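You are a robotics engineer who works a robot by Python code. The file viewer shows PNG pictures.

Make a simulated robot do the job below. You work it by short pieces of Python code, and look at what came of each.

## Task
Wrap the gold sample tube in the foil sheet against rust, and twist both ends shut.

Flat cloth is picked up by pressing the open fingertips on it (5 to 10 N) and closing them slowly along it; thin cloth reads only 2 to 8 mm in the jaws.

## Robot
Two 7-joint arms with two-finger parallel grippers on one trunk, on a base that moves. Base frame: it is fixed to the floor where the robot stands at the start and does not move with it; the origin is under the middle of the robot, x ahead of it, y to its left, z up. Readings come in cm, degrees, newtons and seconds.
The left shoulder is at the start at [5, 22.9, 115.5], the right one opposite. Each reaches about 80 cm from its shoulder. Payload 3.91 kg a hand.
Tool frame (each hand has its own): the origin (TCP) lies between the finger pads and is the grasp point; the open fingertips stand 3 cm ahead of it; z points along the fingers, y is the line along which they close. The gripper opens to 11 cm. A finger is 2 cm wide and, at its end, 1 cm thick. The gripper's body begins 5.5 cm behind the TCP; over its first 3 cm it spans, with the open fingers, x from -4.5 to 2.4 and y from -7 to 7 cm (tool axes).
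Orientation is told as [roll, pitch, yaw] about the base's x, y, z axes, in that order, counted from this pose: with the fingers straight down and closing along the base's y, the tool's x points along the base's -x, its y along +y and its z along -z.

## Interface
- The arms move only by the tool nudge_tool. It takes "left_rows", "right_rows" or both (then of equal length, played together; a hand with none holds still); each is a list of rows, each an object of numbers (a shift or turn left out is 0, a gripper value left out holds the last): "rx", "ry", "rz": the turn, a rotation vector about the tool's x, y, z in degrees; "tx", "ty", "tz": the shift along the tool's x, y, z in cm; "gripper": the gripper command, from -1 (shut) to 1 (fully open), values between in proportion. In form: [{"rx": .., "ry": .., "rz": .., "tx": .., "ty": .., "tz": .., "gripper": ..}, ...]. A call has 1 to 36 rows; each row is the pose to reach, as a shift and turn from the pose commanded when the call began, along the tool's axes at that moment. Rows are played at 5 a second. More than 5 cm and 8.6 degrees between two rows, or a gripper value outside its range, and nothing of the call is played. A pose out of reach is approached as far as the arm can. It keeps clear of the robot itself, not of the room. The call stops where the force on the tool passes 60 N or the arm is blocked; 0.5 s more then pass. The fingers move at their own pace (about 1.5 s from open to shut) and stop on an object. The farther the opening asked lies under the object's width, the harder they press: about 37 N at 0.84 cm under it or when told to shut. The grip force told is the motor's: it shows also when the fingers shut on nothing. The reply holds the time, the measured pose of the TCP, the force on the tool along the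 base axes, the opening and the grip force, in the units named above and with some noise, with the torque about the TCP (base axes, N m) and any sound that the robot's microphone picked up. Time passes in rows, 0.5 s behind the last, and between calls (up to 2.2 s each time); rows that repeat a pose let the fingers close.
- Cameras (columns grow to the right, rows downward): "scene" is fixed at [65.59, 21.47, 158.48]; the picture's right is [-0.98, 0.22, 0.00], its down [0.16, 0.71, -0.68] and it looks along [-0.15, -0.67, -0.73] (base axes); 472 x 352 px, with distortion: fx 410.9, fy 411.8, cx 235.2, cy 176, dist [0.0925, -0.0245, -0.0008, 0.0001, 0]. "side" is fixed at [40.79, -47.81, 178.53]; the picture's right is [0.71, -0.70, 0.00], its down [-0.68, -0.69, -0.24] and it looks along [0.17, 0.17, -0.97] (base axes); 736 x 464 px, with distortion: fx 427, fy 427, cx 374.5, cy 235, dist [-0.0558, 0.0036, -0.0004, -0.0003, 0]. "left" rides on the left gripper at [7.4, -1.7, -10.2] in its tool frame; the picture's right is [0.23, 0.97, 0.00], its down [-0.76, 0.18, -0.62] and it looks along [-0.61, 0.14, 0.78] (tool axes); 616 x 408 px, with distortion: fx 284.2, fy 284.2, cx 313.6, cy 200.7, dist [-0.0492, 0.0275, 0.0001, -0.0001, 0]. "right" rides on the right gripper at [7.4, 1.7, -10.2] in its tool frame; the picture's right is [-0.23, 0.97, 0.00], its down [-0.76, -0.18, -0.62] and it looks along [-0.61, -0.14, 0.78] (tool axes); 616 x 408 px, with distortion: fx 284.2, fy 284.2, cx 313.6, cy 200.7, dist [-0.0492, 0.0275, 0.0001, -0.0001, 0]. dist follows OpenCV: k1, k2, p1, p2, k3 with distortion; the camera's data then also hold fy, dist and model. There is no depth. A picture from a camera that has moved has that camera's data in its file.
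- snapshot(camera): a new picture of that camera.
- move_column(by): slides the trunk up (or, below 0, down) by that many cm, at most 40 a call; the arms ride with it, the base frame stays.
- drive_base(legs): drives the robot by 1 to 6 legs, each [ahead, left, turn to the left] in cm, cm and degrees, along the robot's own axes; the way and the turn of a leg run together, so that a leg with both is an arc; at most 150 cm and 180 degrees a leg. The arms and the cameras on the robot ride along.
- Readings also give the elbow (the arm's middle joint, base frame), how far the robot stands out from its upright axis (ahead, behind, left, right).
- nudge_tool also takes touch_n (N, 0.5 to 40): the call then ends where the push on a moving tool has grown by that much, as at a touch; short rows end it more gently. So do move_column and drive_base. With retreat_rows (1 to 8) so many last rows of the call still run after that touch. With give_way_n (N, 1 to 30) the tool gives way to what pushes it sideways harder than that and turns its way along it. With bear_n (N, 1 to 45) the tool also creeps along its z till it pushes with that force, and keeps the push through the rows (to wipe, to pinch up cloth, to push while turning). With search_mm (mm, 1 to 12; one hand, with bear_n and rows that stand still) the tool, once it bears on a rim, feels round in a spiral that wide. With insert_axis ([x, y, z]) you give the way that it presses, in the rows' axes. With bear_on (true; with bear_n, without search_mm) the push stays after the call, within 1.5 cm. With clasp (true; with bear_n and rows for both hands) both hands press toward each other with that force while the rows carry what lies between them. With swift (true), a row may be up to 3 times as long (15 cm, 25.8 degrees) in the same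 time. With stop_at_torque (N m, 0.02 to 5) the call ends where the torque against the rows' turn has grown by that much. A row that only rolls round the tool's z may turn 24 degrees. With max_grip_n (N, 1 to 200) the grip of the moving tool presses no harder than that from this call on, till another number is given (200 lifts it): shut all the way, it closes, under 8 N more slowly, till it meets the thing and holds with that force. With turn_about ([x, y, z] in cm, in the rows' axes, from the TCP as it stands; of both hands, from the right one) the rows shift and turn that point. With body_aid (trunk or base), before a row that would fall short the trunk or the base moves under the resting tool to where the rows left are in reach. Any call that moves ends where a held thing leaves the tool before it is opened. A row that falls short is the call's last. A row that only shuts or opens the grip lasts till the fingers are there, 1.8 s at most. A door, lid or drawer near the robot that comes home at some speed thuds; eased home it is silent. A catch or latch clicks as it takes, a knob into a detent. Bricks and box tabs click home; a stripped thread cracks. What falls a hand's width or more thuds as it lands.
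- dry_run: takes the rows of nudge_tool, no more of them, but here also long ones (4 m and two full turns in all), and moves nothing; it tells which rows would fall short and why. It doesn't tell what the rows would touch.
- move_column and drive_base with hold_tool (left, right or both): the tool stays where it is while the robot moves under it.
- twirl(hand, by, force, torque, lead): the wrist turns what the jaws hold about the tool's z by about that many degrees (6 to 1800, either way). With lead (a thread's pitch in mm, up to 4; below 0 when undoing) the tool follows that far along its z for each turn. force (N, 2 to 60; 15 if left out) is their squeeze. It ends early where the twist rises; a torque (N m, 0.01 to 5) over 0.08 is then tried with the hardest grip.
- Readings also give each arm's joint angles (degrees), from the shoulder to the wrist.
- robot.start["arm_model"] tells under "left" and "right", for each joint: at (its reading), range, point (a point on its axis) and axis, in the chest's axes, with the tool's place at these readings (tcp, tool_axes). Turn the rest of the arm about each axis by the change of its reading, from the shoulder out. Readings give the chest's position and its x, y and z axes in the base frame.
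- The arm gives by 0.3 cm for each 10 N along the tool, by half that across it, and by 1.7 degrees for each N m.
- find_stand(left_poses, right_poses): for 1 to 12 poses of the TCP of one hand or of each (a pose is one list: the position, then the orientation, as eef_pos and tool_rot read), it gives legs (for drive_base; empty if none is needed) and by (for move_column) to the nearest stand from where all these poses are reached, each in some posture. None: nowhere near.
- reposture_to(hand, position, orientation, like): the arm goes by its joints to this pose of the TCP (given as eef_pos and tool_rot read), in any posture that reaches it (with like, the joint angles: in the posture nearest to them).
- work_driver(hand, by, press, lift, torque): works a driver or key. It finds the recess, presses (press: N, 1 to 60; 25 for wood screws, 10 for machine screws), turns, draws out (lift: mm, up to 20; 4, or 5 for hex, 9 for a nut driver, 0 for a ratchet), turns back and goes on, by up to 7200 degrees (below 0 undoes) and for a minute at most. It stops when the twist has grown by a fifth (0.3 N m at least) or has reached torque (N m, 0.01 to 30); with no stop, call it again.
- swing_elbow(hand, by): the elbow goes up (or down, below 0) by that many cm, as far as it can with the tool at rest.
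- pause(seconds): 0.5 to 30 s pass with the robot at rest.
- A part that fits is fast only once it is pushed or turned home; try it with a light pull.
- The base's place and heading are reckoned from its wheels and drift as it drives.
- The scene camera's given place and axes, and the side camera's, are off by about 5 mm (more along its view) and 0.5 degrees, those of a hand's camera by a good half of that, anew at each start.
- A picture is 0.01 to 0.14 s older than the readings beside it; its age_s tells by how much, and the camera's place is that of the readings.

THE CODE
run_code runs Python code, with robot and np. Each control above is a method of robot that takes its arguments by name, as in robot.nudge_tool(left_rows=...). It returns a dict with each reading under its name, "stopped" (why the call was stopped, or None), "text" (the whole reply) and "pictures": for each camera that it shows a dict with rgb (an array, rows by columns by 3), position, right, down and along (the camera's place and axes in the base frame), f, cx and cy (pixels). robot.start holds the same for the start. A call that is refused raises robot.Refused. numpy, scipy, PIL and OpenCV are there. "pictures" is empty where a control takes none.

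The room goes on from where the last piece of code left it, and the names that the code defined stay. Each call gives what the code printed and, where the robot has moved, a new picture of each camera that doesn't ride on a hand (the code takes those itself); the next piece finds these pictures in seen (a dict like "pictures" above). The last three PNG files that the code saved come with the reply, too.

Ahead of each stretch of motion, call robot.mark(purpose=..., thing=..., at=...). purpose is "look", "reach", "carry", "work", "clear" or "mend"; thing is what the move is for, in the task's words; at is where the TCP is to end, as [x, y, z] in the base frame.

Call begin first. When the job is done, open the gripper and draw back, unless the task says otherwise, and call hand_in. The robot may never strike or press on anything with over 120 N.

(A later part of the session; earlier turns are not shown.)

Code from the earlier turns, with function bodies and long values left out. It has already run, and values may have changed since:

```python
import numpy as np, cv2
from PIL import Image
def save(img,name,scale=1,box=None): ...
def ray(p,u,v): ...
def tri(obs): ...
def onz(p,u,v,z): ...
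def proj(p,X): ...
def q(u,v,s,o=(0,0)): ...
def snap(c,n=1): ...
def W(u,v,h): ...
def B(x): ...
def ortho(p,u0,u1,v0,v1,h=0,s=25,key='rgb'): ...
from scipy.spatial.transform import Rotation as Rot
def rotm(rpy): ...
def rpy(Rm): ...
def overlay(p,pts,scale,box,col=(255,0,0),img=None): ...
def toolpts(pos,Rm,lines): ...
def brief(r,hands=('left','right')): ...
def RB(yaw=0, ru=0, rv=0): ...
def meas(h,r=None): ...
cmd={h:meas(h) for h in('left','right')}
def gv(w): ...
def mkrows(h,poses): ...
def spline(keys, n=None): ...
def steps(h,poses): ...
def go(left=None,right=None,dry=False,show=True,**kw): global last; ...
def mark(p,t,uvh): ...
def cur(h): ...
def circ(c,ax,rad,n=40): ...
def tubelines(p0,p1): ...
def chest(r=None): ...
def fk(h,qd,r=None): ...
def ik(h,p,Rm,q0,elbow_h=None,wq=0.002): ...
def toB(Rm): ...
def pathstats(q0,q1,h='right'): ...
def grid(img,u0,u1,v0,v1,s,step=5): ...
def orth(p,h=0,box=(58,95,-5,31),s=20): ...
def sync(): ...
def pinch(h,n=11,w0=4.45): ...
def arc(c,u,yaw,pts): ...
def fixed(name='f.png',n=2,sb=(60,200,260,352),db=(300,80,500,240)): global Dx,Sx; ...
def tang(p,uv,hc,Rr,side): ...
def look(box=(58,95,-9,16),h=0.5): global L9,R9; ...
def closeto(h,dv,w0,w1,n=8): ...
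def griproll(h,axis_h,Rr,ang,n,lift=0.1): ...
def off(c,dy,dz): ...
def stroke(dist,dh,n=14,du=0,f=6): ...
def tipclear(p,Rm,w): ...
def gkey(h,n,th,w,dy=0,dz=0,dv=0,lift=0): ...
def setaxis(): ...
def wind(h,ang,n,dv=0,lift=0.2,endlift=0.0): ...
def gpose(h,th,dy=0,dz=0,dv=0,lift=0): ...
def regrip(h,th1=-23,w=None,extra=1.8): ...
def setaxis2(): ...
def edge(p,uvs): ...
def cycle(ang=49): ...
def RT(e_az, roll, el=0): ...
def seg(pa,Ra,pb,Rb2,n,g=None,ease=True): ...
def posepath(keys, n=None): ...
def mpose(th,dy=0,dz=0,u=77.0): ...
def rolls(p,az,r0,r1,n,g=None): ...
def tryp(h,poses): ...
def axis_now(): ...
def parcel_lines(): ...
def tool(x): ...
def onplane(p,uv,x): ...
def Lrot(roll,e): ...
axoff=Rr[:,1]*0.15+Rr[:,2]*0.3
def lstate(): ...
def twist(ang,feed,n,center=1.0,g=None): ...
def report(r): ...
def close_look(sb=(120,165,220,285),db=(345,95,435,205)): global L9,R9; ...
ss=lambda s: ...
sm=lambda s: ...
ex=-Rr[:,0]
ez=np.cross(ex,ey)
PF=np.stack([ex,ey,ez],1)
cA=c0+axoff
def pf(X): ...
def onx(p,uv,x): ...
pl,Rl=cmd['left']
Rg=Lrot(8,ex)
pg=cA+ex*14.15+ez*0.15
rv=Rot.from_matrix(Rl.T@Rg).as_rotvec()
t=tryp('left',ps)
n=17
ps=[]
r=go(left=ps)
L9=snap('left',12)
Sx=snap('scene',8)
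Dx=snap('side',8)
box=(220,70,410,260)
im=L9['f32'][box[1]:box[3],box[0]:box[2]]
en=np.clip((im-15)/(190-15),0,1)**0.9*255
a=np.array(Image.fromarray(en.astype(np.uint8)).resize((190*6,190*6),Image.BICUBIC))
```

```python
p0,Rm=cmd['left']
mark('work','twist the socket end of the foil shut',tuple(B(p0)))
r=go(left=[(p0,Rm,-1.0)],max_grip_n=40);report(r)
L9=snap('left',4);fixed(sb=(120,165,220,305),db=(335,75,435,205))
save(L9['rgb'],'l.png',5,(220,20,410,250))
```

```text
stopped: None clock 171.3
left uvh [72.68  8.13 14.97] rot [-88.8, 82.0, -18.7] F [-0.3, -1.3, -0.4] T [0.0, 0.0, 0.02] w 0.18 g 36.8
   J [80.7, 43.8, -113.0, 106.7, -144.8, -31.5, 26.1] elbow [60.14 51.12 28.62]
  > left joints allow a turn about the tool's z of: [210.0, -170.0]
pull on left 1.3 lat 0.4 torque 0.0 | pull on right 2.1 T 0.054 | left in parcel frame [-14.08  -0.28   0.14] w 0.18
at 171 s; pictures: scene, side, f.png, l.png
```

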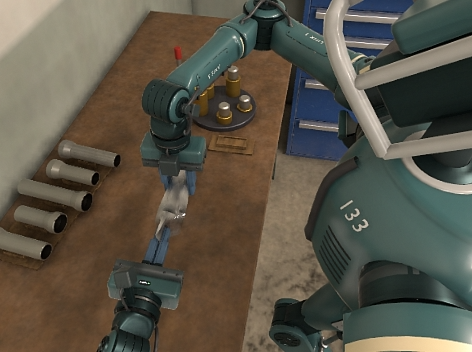

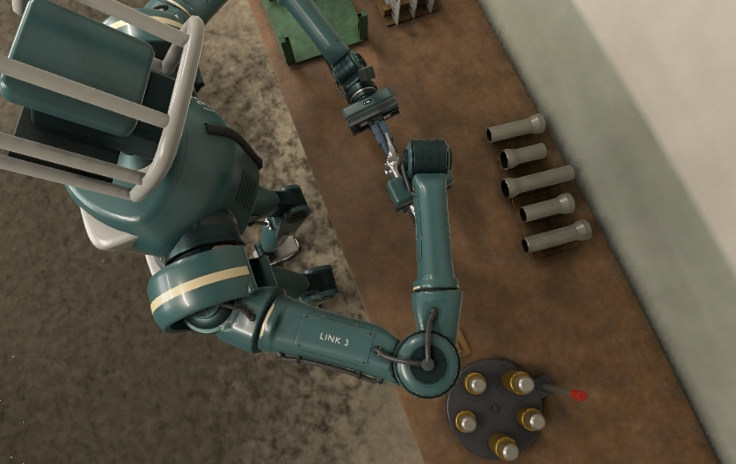

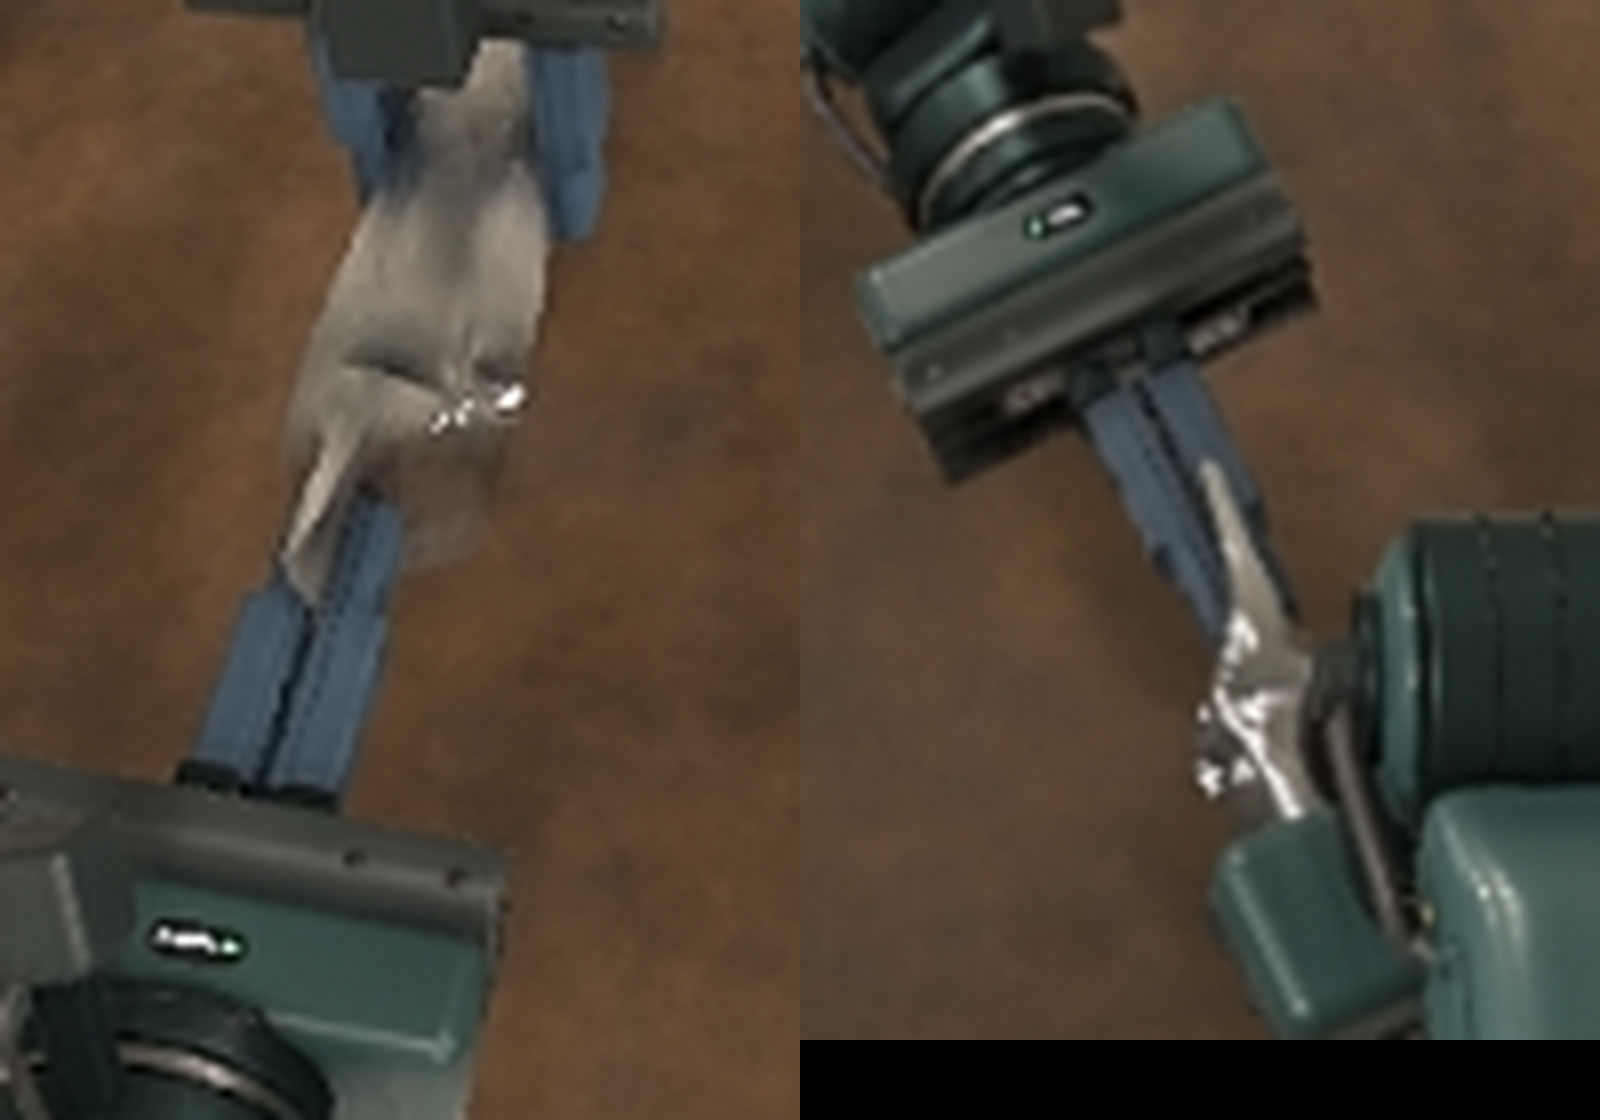

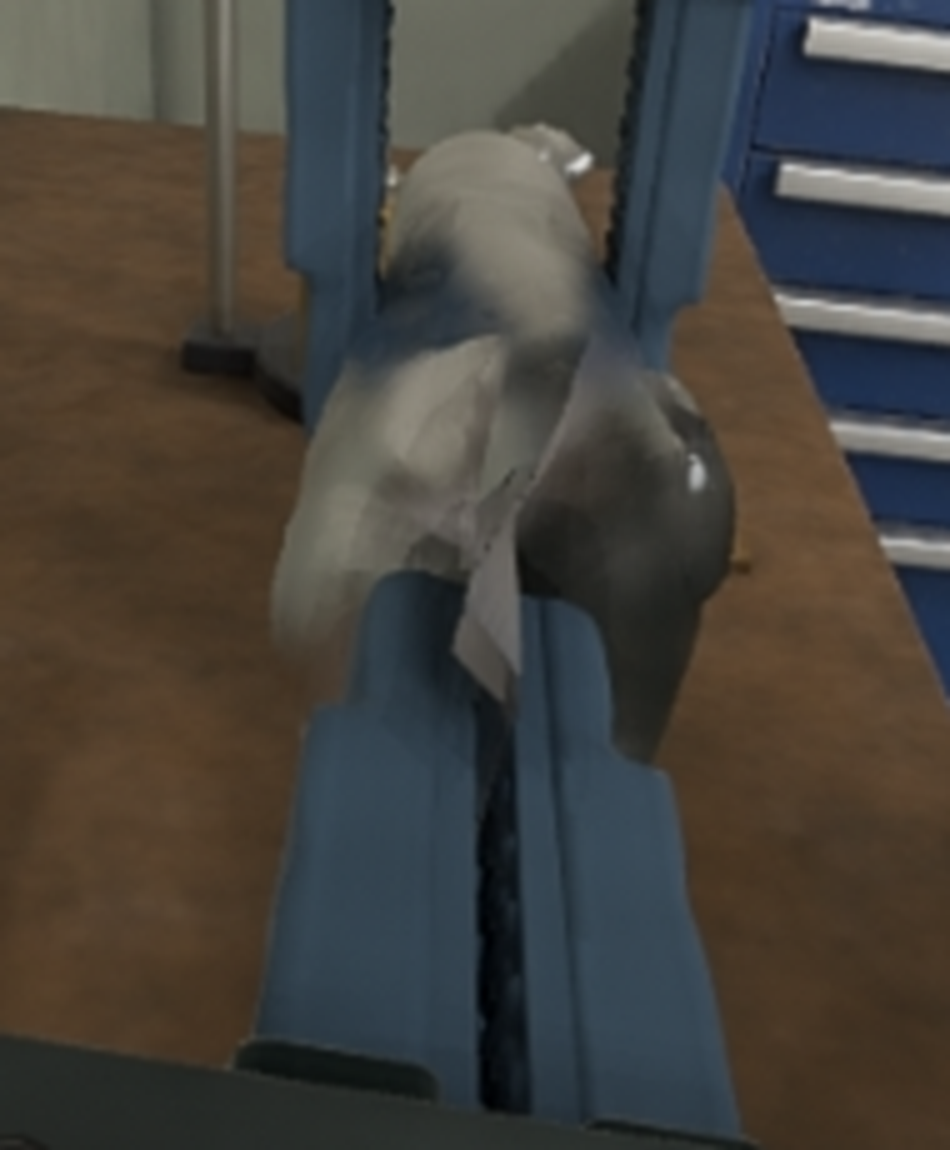

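```python
ps=twist(100,0.55,12,center=0)
print(steps('left',ps))
mark('work','twist the socket end of the foil shut',tuple(B(ps[-1][0])))
r=go(left=ps);report(r)
L9=snap('left',4);fixed(sb=(120,165,220,305),db=(335,75,435,205))
save(L9['rgb'],'l.png',5,(220,20,410,250))
```

```text
(np.float64(0.05), np.float64(8.33))
stopped: None clock 174.2
left uvh [72.81  7.45 14.9 ] rot [-89.8, -17.7, -19.8] F [-2.3, -4.7, 0.9] T [0.09, 0.14, -0.01] w 0.18 g 37.1
   J [80.0, 43.1, -111.9, 106.8, -145.0, -30.3, -73.4] elbow [59.93 51.07 27.98]
  > left joints allow a turn about the tool's z of: [110.0, -270.0]
pull on left 5.2 lat 1.1 torque 0.162 | pull on right 5.8 T -0.118 | left in parcel frame [-13.4   -0.15   0.23] w 0.18
at 174 s; pictures: scene, side, f.png, l.png
```

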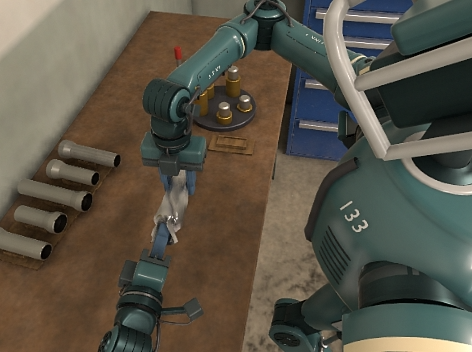

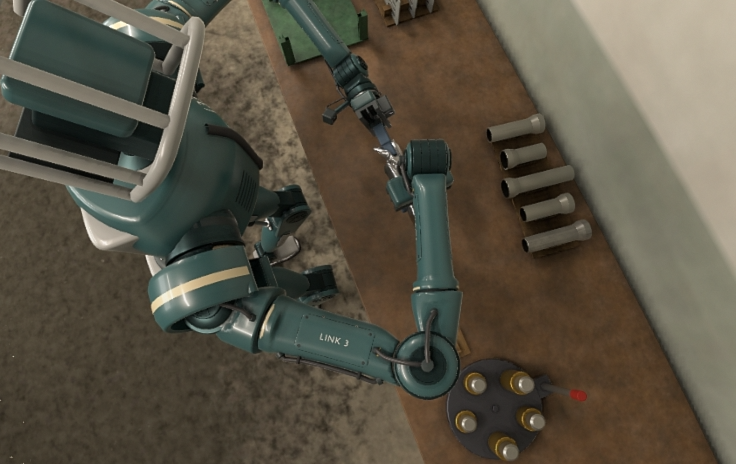

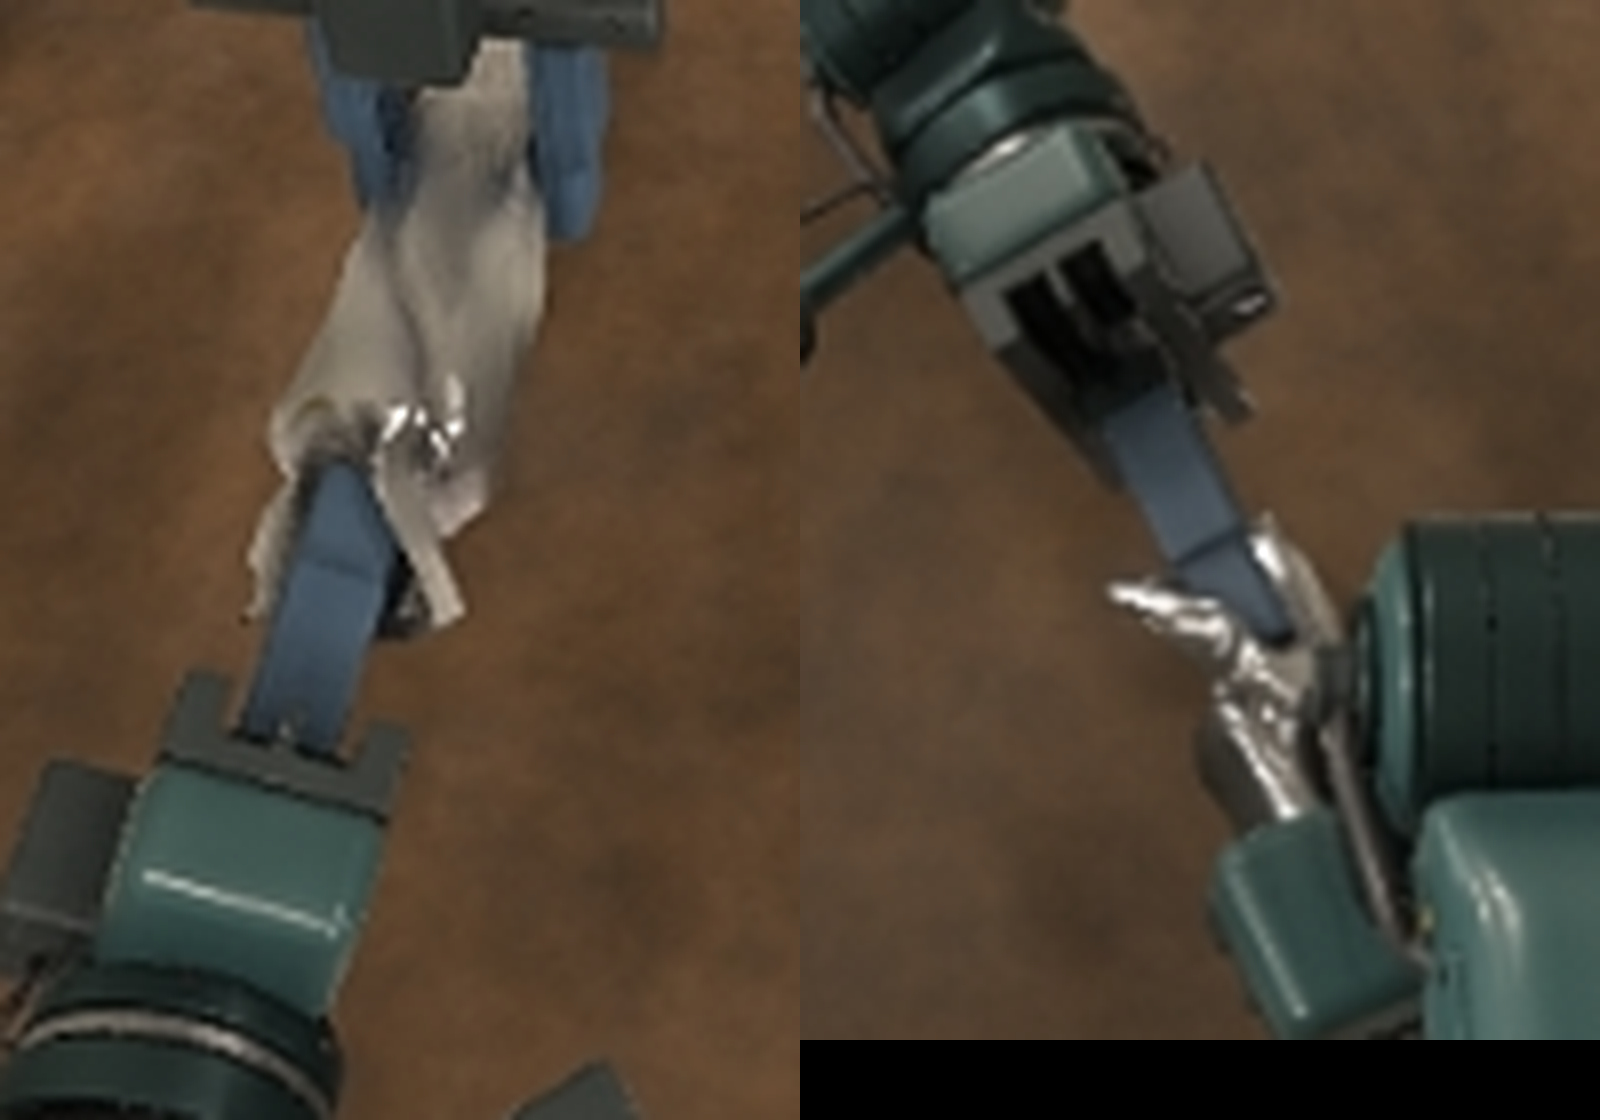

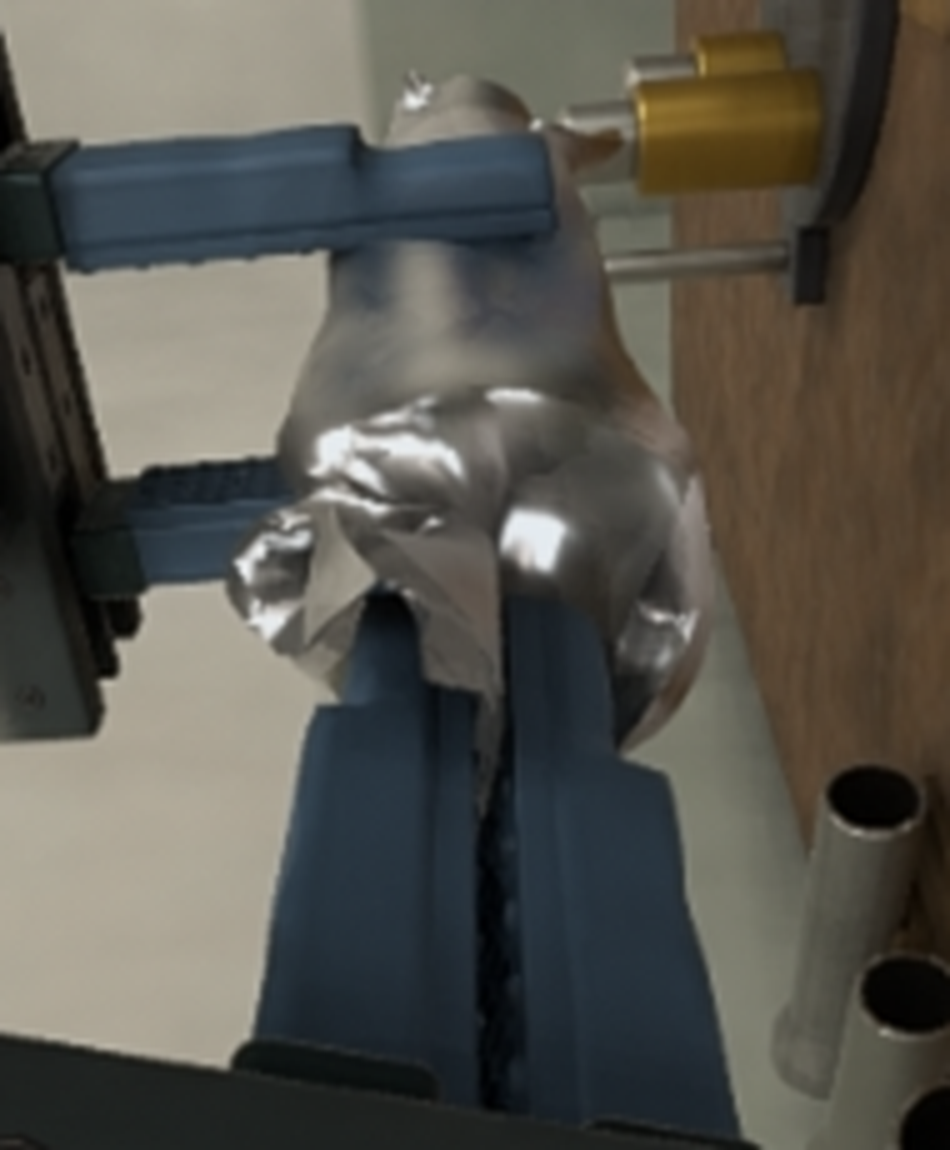

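```python
Sx=snap('scene',16);Dx=snap('side',8)
c0,Rr=axis_now();cA=c0+axoff
ln=[circ(cA+ex*8.85,ex,2.33)]
Image.fromarray(np.hstack([overlay(Sx,[],16,(143,200,193,250)),overlay(Sx,ln,16,(143,200,193,250))])).save('b.png')
print(np.round(Sx['f32'][212:220,155:164,0]-Sx['f32'][212:220,155:164,2]).astype(int))
```

```text
[[46 39 32 28 26 26 26 26 27]
 [43 35 29 27 28 28 28 27 27]
 [38 31 29 30 32 32 30 28 26]
 [34 30 30 33 35 33 30 27 25]
 [31 29 30 31 30 28 26 24 23]
 [30 27 27 26 24 22 21 20 20]
 [29 26 24 22 20 18 18 17 17]
 [27 24 22 20 18 17 16 16 15]]
at 174 s; pictures: b.png
```

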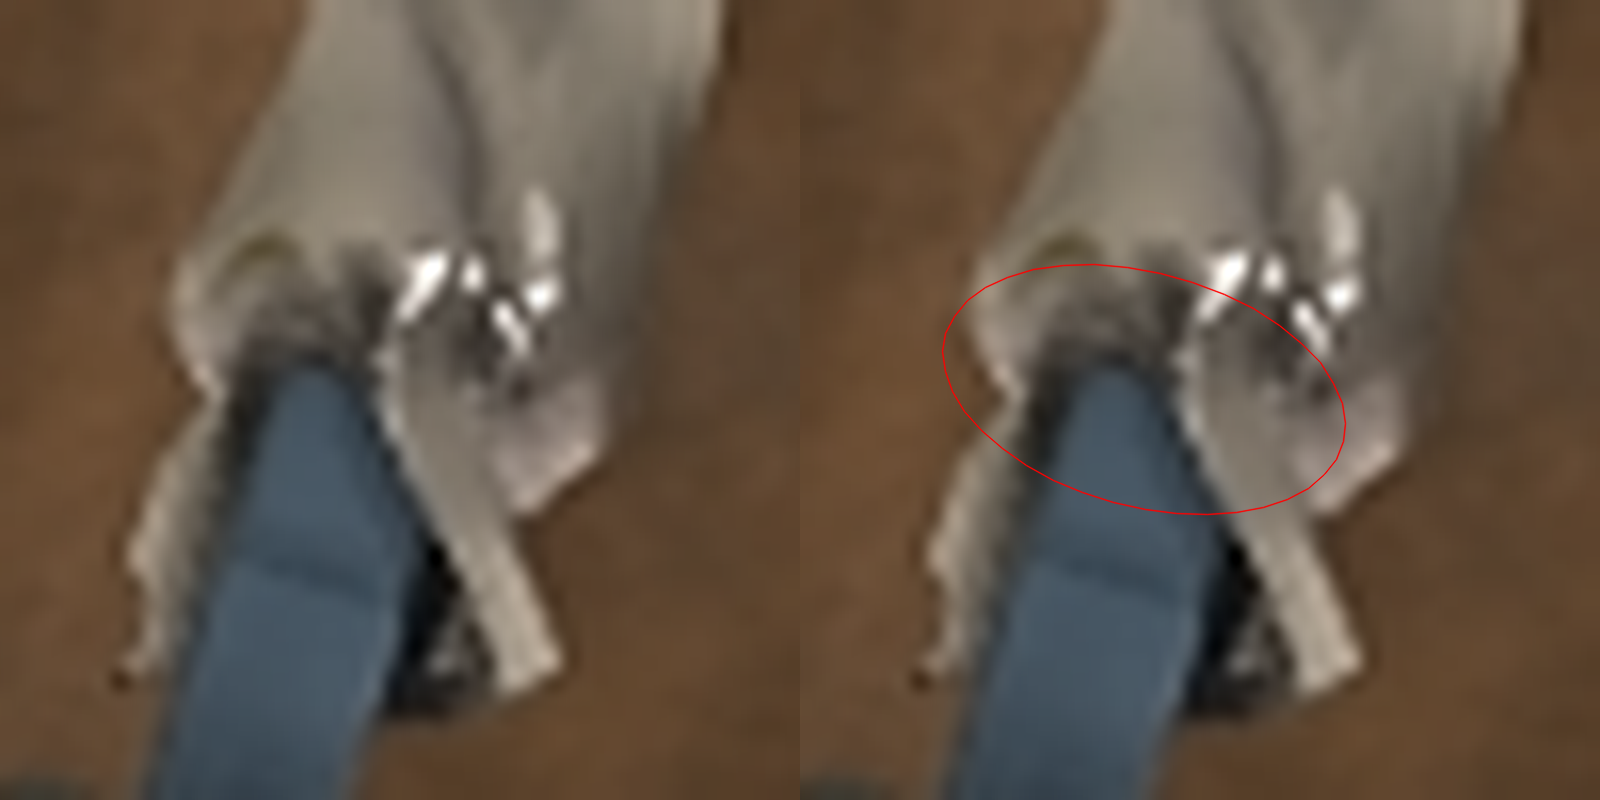

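View /workdir/runs/start0/b.png

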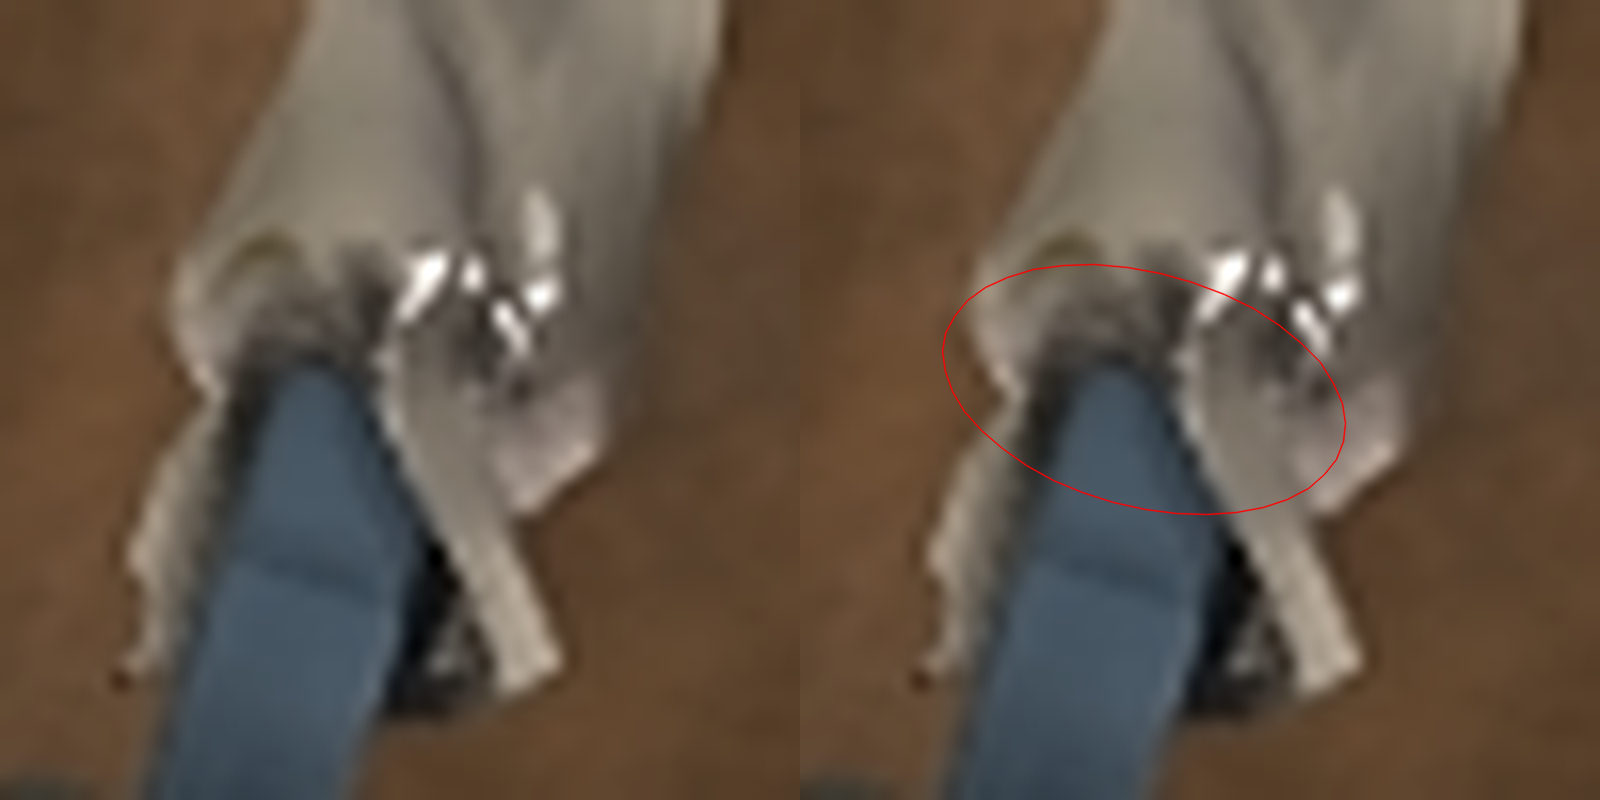

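```python
p0,Rm=cmd['left']
ps=[]
for i in range(1,8):
    s=i/7
    ps.append((p0-ex*0.65*min(1,s*1.4)**0.8,Rm@Rot.from_euler('z',50*s**1.2,degrees=True).as_matrix(),-1.0))
print(steps('left',ps))
mark('work','twist the socket end of the foil shut',tuple(B(ps[-1][0])))
r=go(left=ps,max_grip_n=20);report(r)
L9=snap('left',4);Sx=snap('scene',12);Dx=snap('side',8)
Image.fromarray(np.hstack([overlay(Sx,[],16,(143,200,193,250)),overlay(Dx,[],16,(365,130,415,180))])).save('b.png')
save(L9['rgb'],'l.png',5,(220,20,410,250))
```

```text
(np.float64(0.18), np.float64(8.44))
stopped: None clock 176.1
left uvh [72.89  6.98 15.01] rot [-89.0, -67.7, -20.8] F [-1.7, -1.2, -0.5] T [0.08, 0.21, -0.02] w 0.22 g 20.3
   J [79.0, 42.4, -110.4, 106.4, -146.2, -29.3, -122.4] elbow [60.56 50.56 27.88]
  > left joints allow a turn about the tool's z of: [60.0, -320.0]
pull on left 1.7 lat 1.3 torque 0.225 | pull on right 1.9 T -0.194 | left in parcel frame [-12.86  -0.17   0.23] w 0.22
at 176 s; pictures: scene, side, b.png, l.png
```

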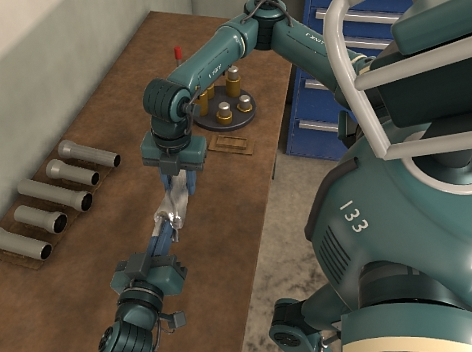

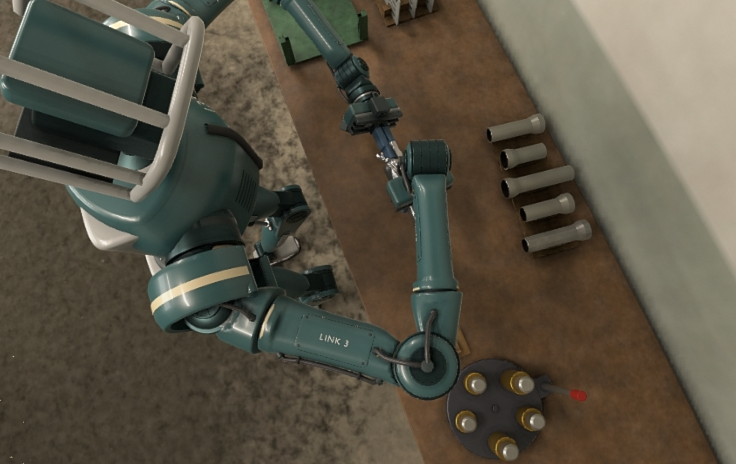

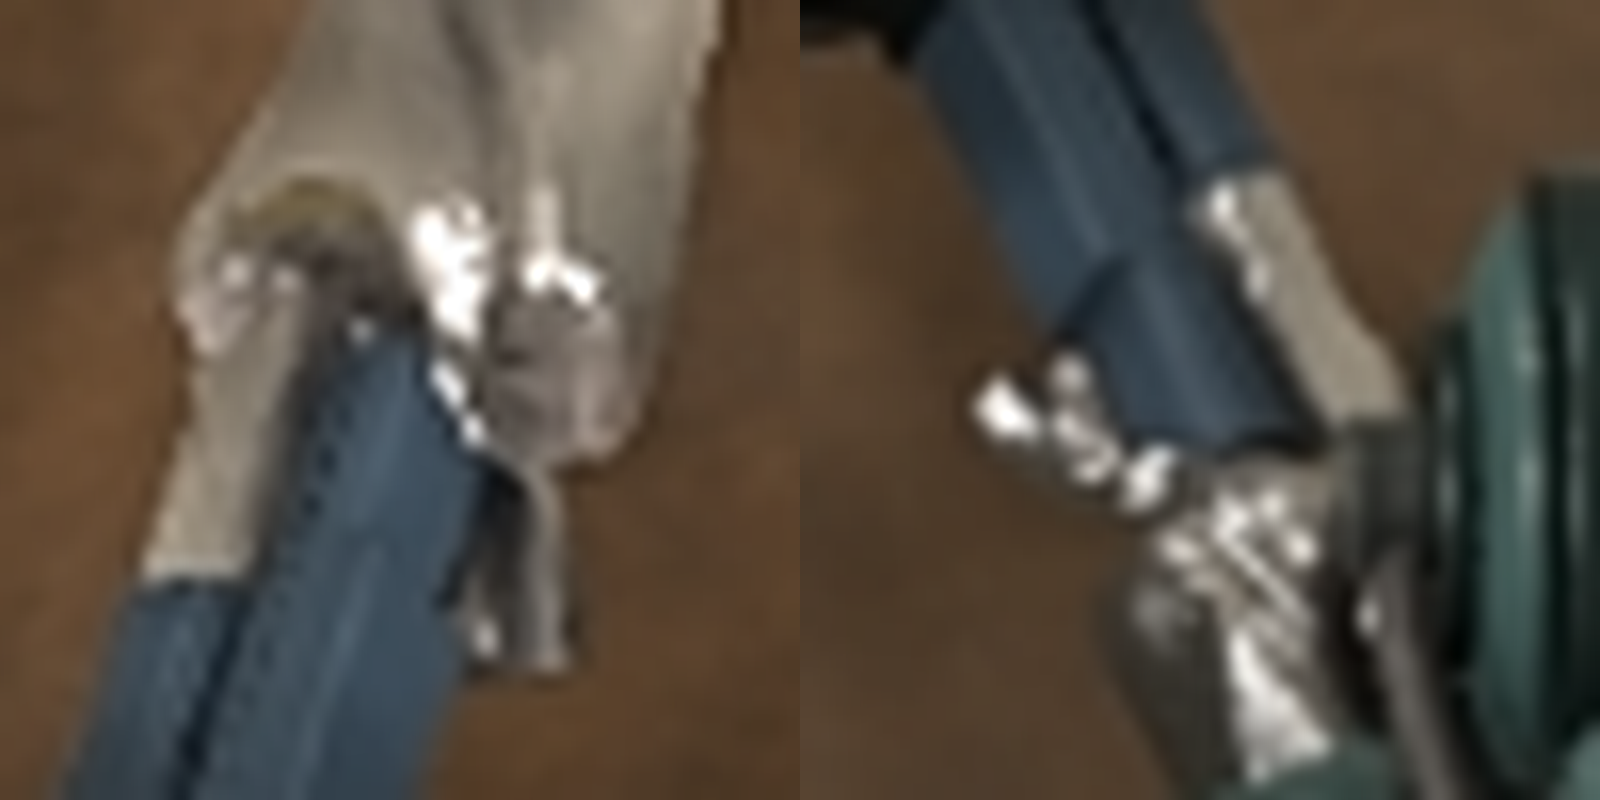

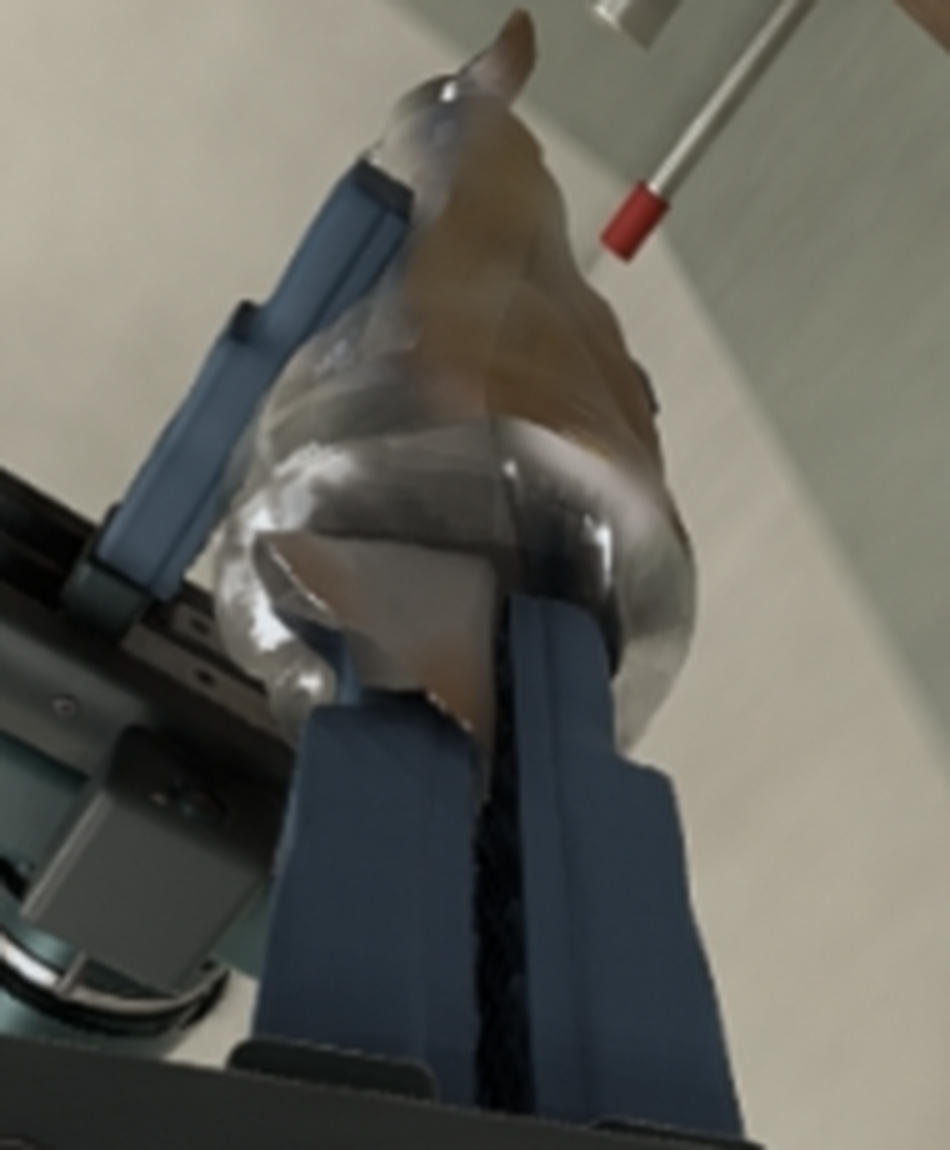

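```python
p0,Rm=cmd['left']
ps=[(p0,Rm@Rot.from_euler('z',-8,degrees=True).as_matrix(),gv(1.0))]
for i in range(1,9):
    s=i/8
    ps.append((p0+ex*4.0*sm(s),Rm@Rot.from_euler('z',-8-32*min(1,s*1.5),degrees=True).as_matrix(),gv(1.0+0.4*s)))
print(steps('left',ps))
mark('mend','socket end of the foil',tuple(B(ps[-1][0])))
r=go(left=ps);report(r)
L9=snap('left',4);Sx=snap('scene',12);Dx=snap('side',8)
Image.fromarray(np.hstack([overlay(Sx,[],16,(143,200,193,250)),overlay(Dx,[],16,(365,130,415,180))])).save('b.png')
save(L9['rgb'],'l.png',5,(220,20,410,250))
```

```text
(np.float64(0.73), np.float64(8.0))
stopped: None clock 178.7
left uvh [72.74 10.94 14.86] rot [-89.8, -27.9, -19.7] F [0.8, 0.6, -0.6] T [-0.03, -0.04, 0.0] w 1.39 g 0.1
   J [88.9, 45.6, -123.6, 107.7, -138.4, -37.7, -88.4] elbow [59.84 52.   31.42]
  > left joints allow a turn about the tool's z of: [100.0, -270.0]
pull on left -0.8 lat 0.8 torque -0.048 | pull on right 0.5 T -0.019 | left in parcel frame [-16.9   -0.27   0.13] w 1.39
at 179 s; pictures: scene, side, b.png, l.png
```

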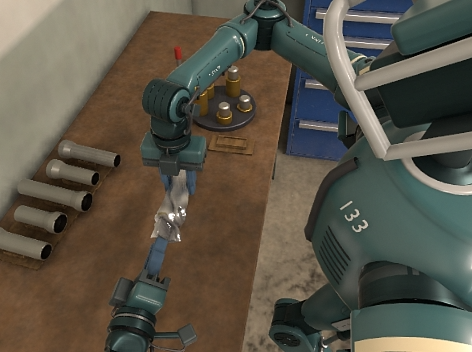

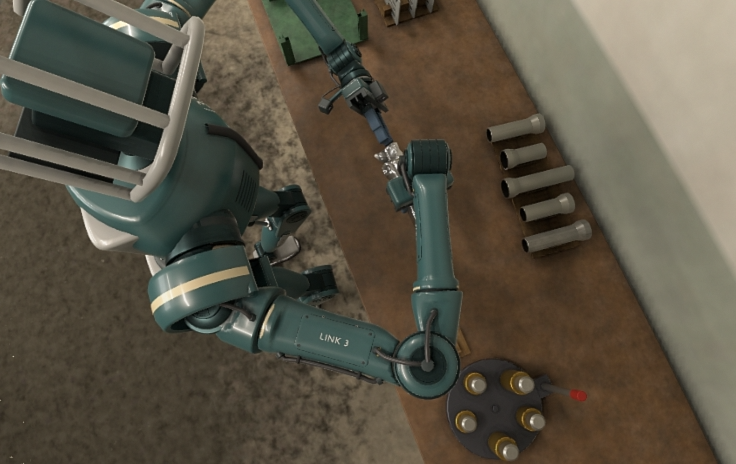

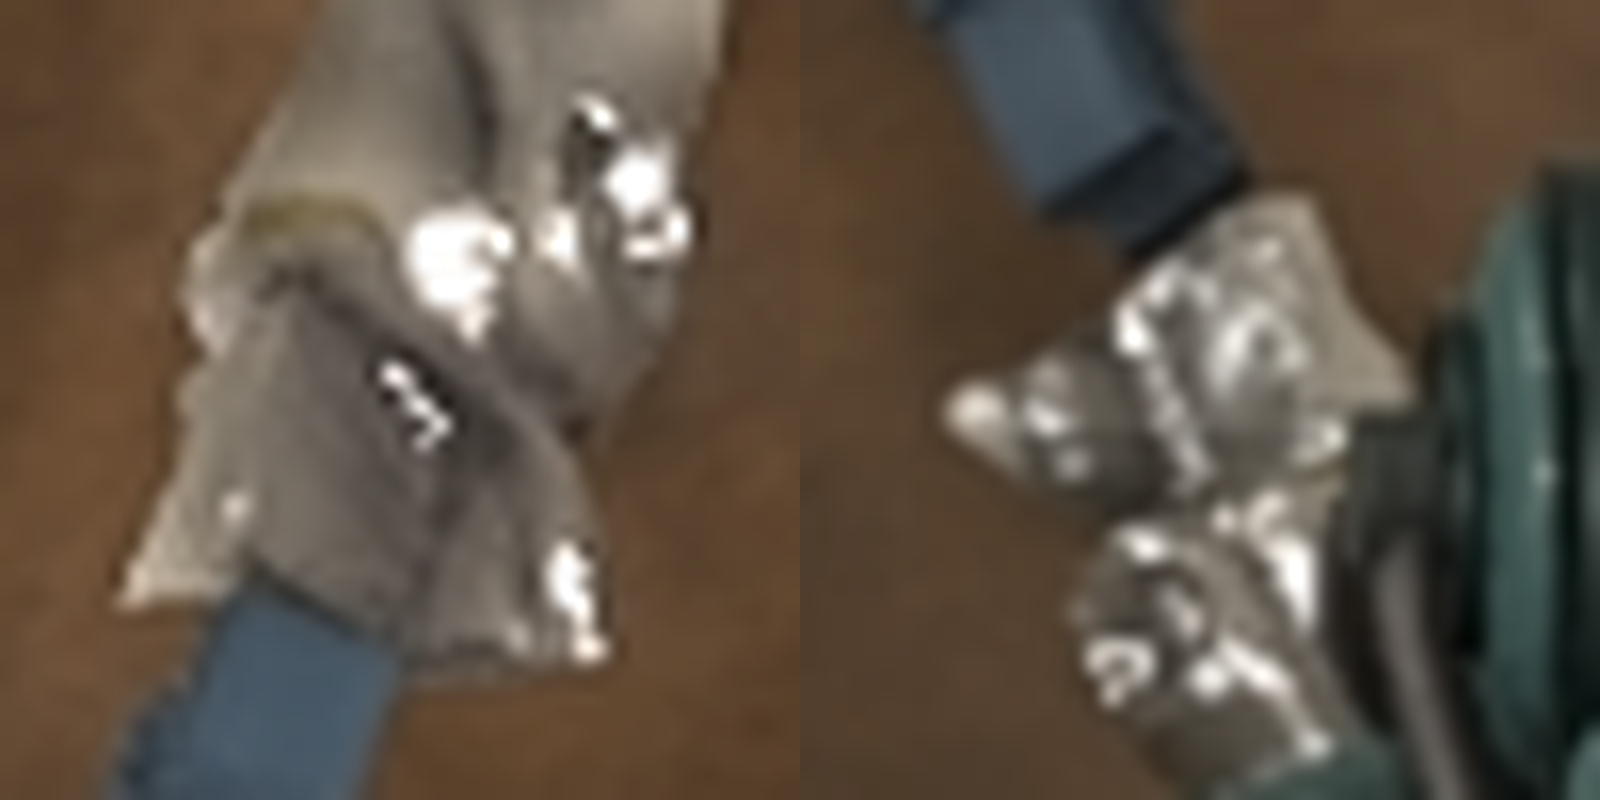

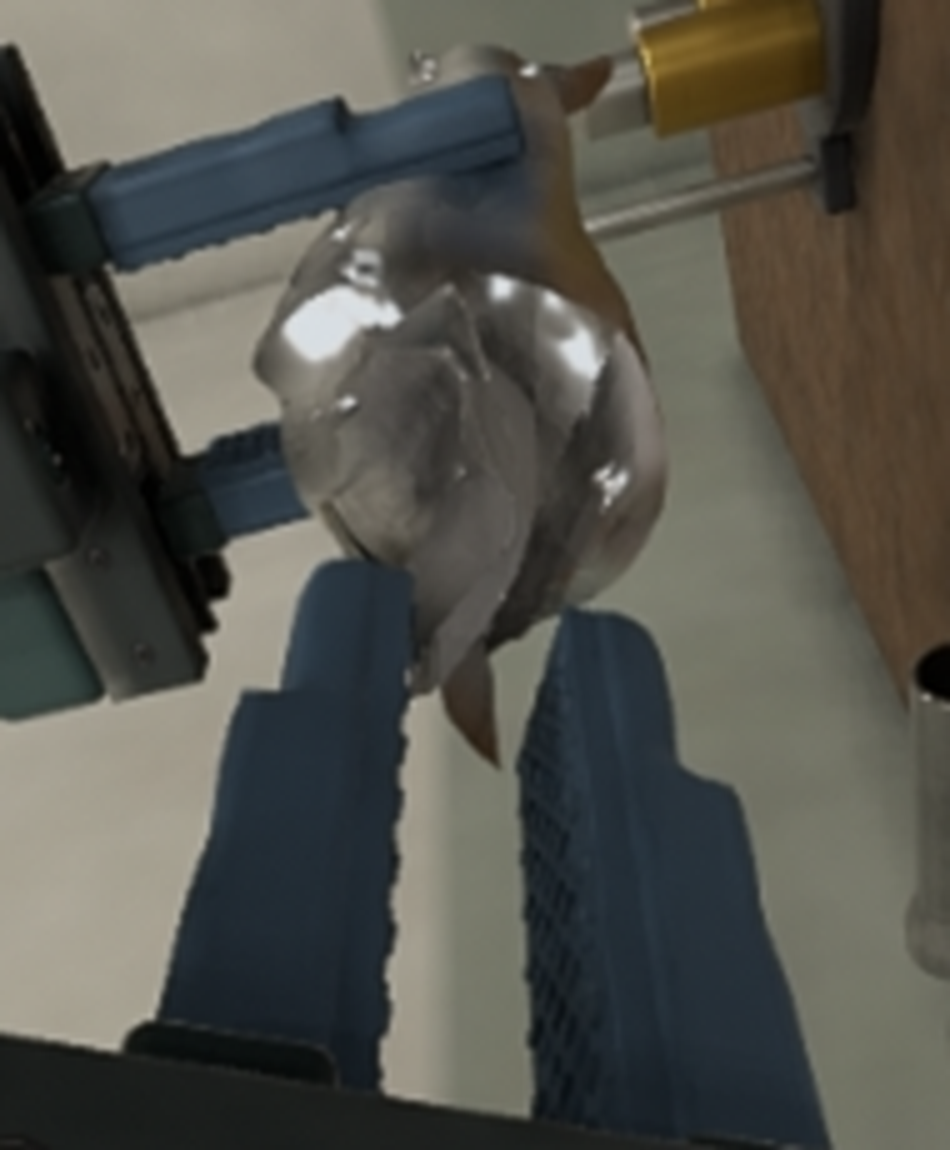

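```python
p0,Rm=cmd['left']
n=12;ps=[]
for i in range(1,n+1):
    s=i/n;b=0.5*s+0.5*sm(s)
    ps.append((p0+ex*0.5*min(1,s*4),Rm@Rot.from_euler('z',-178*b**1.15,degrees=True).as_matrix(),gv(8.5)))
print(steps('left',ps))
mark('reach','socket end of the foil',tuple(B(ps[-1][0])))
r=go(left=ps);report(r)
L9=snap('left',10);Sx=snap('scene',12);Dx=snap('side',8)
Image.fromarray(np.hstack([overlay(Sx,[],16,(143,200,193,250)),overlay(Dx,[],16,(365,130,415,180))])).save('b.png')
save(L9['rgb'],'l.png',7,(240,40,390,210))
```

```text
(np.float64(0.17), np.float64(19.39))
stopped: None clock 181.5
left uvh [72.81 11.45 15.01] rot [89.7, 29.7, 160.1] F [-1.1, 0.4, -0.7] T [0.01, 0.0, 0.01] w 8.47 g 0.2
   J [94.5, 43.2, -131.8, 107.6, -131.4, -42.0, 84.8] elbow [60.38 51.18 33.56]
  > left joints allow a turn about the tool's z of: [280.0, -90.0]
pull on left 0.0 lat 1.4 torque 0.003 | pull on right -0.2 T -0.003 | left in parcel frame [-17.39  -0.27   0.07] w 8.47
at 182 s; pictures: scene, side, b.png, l.png
```

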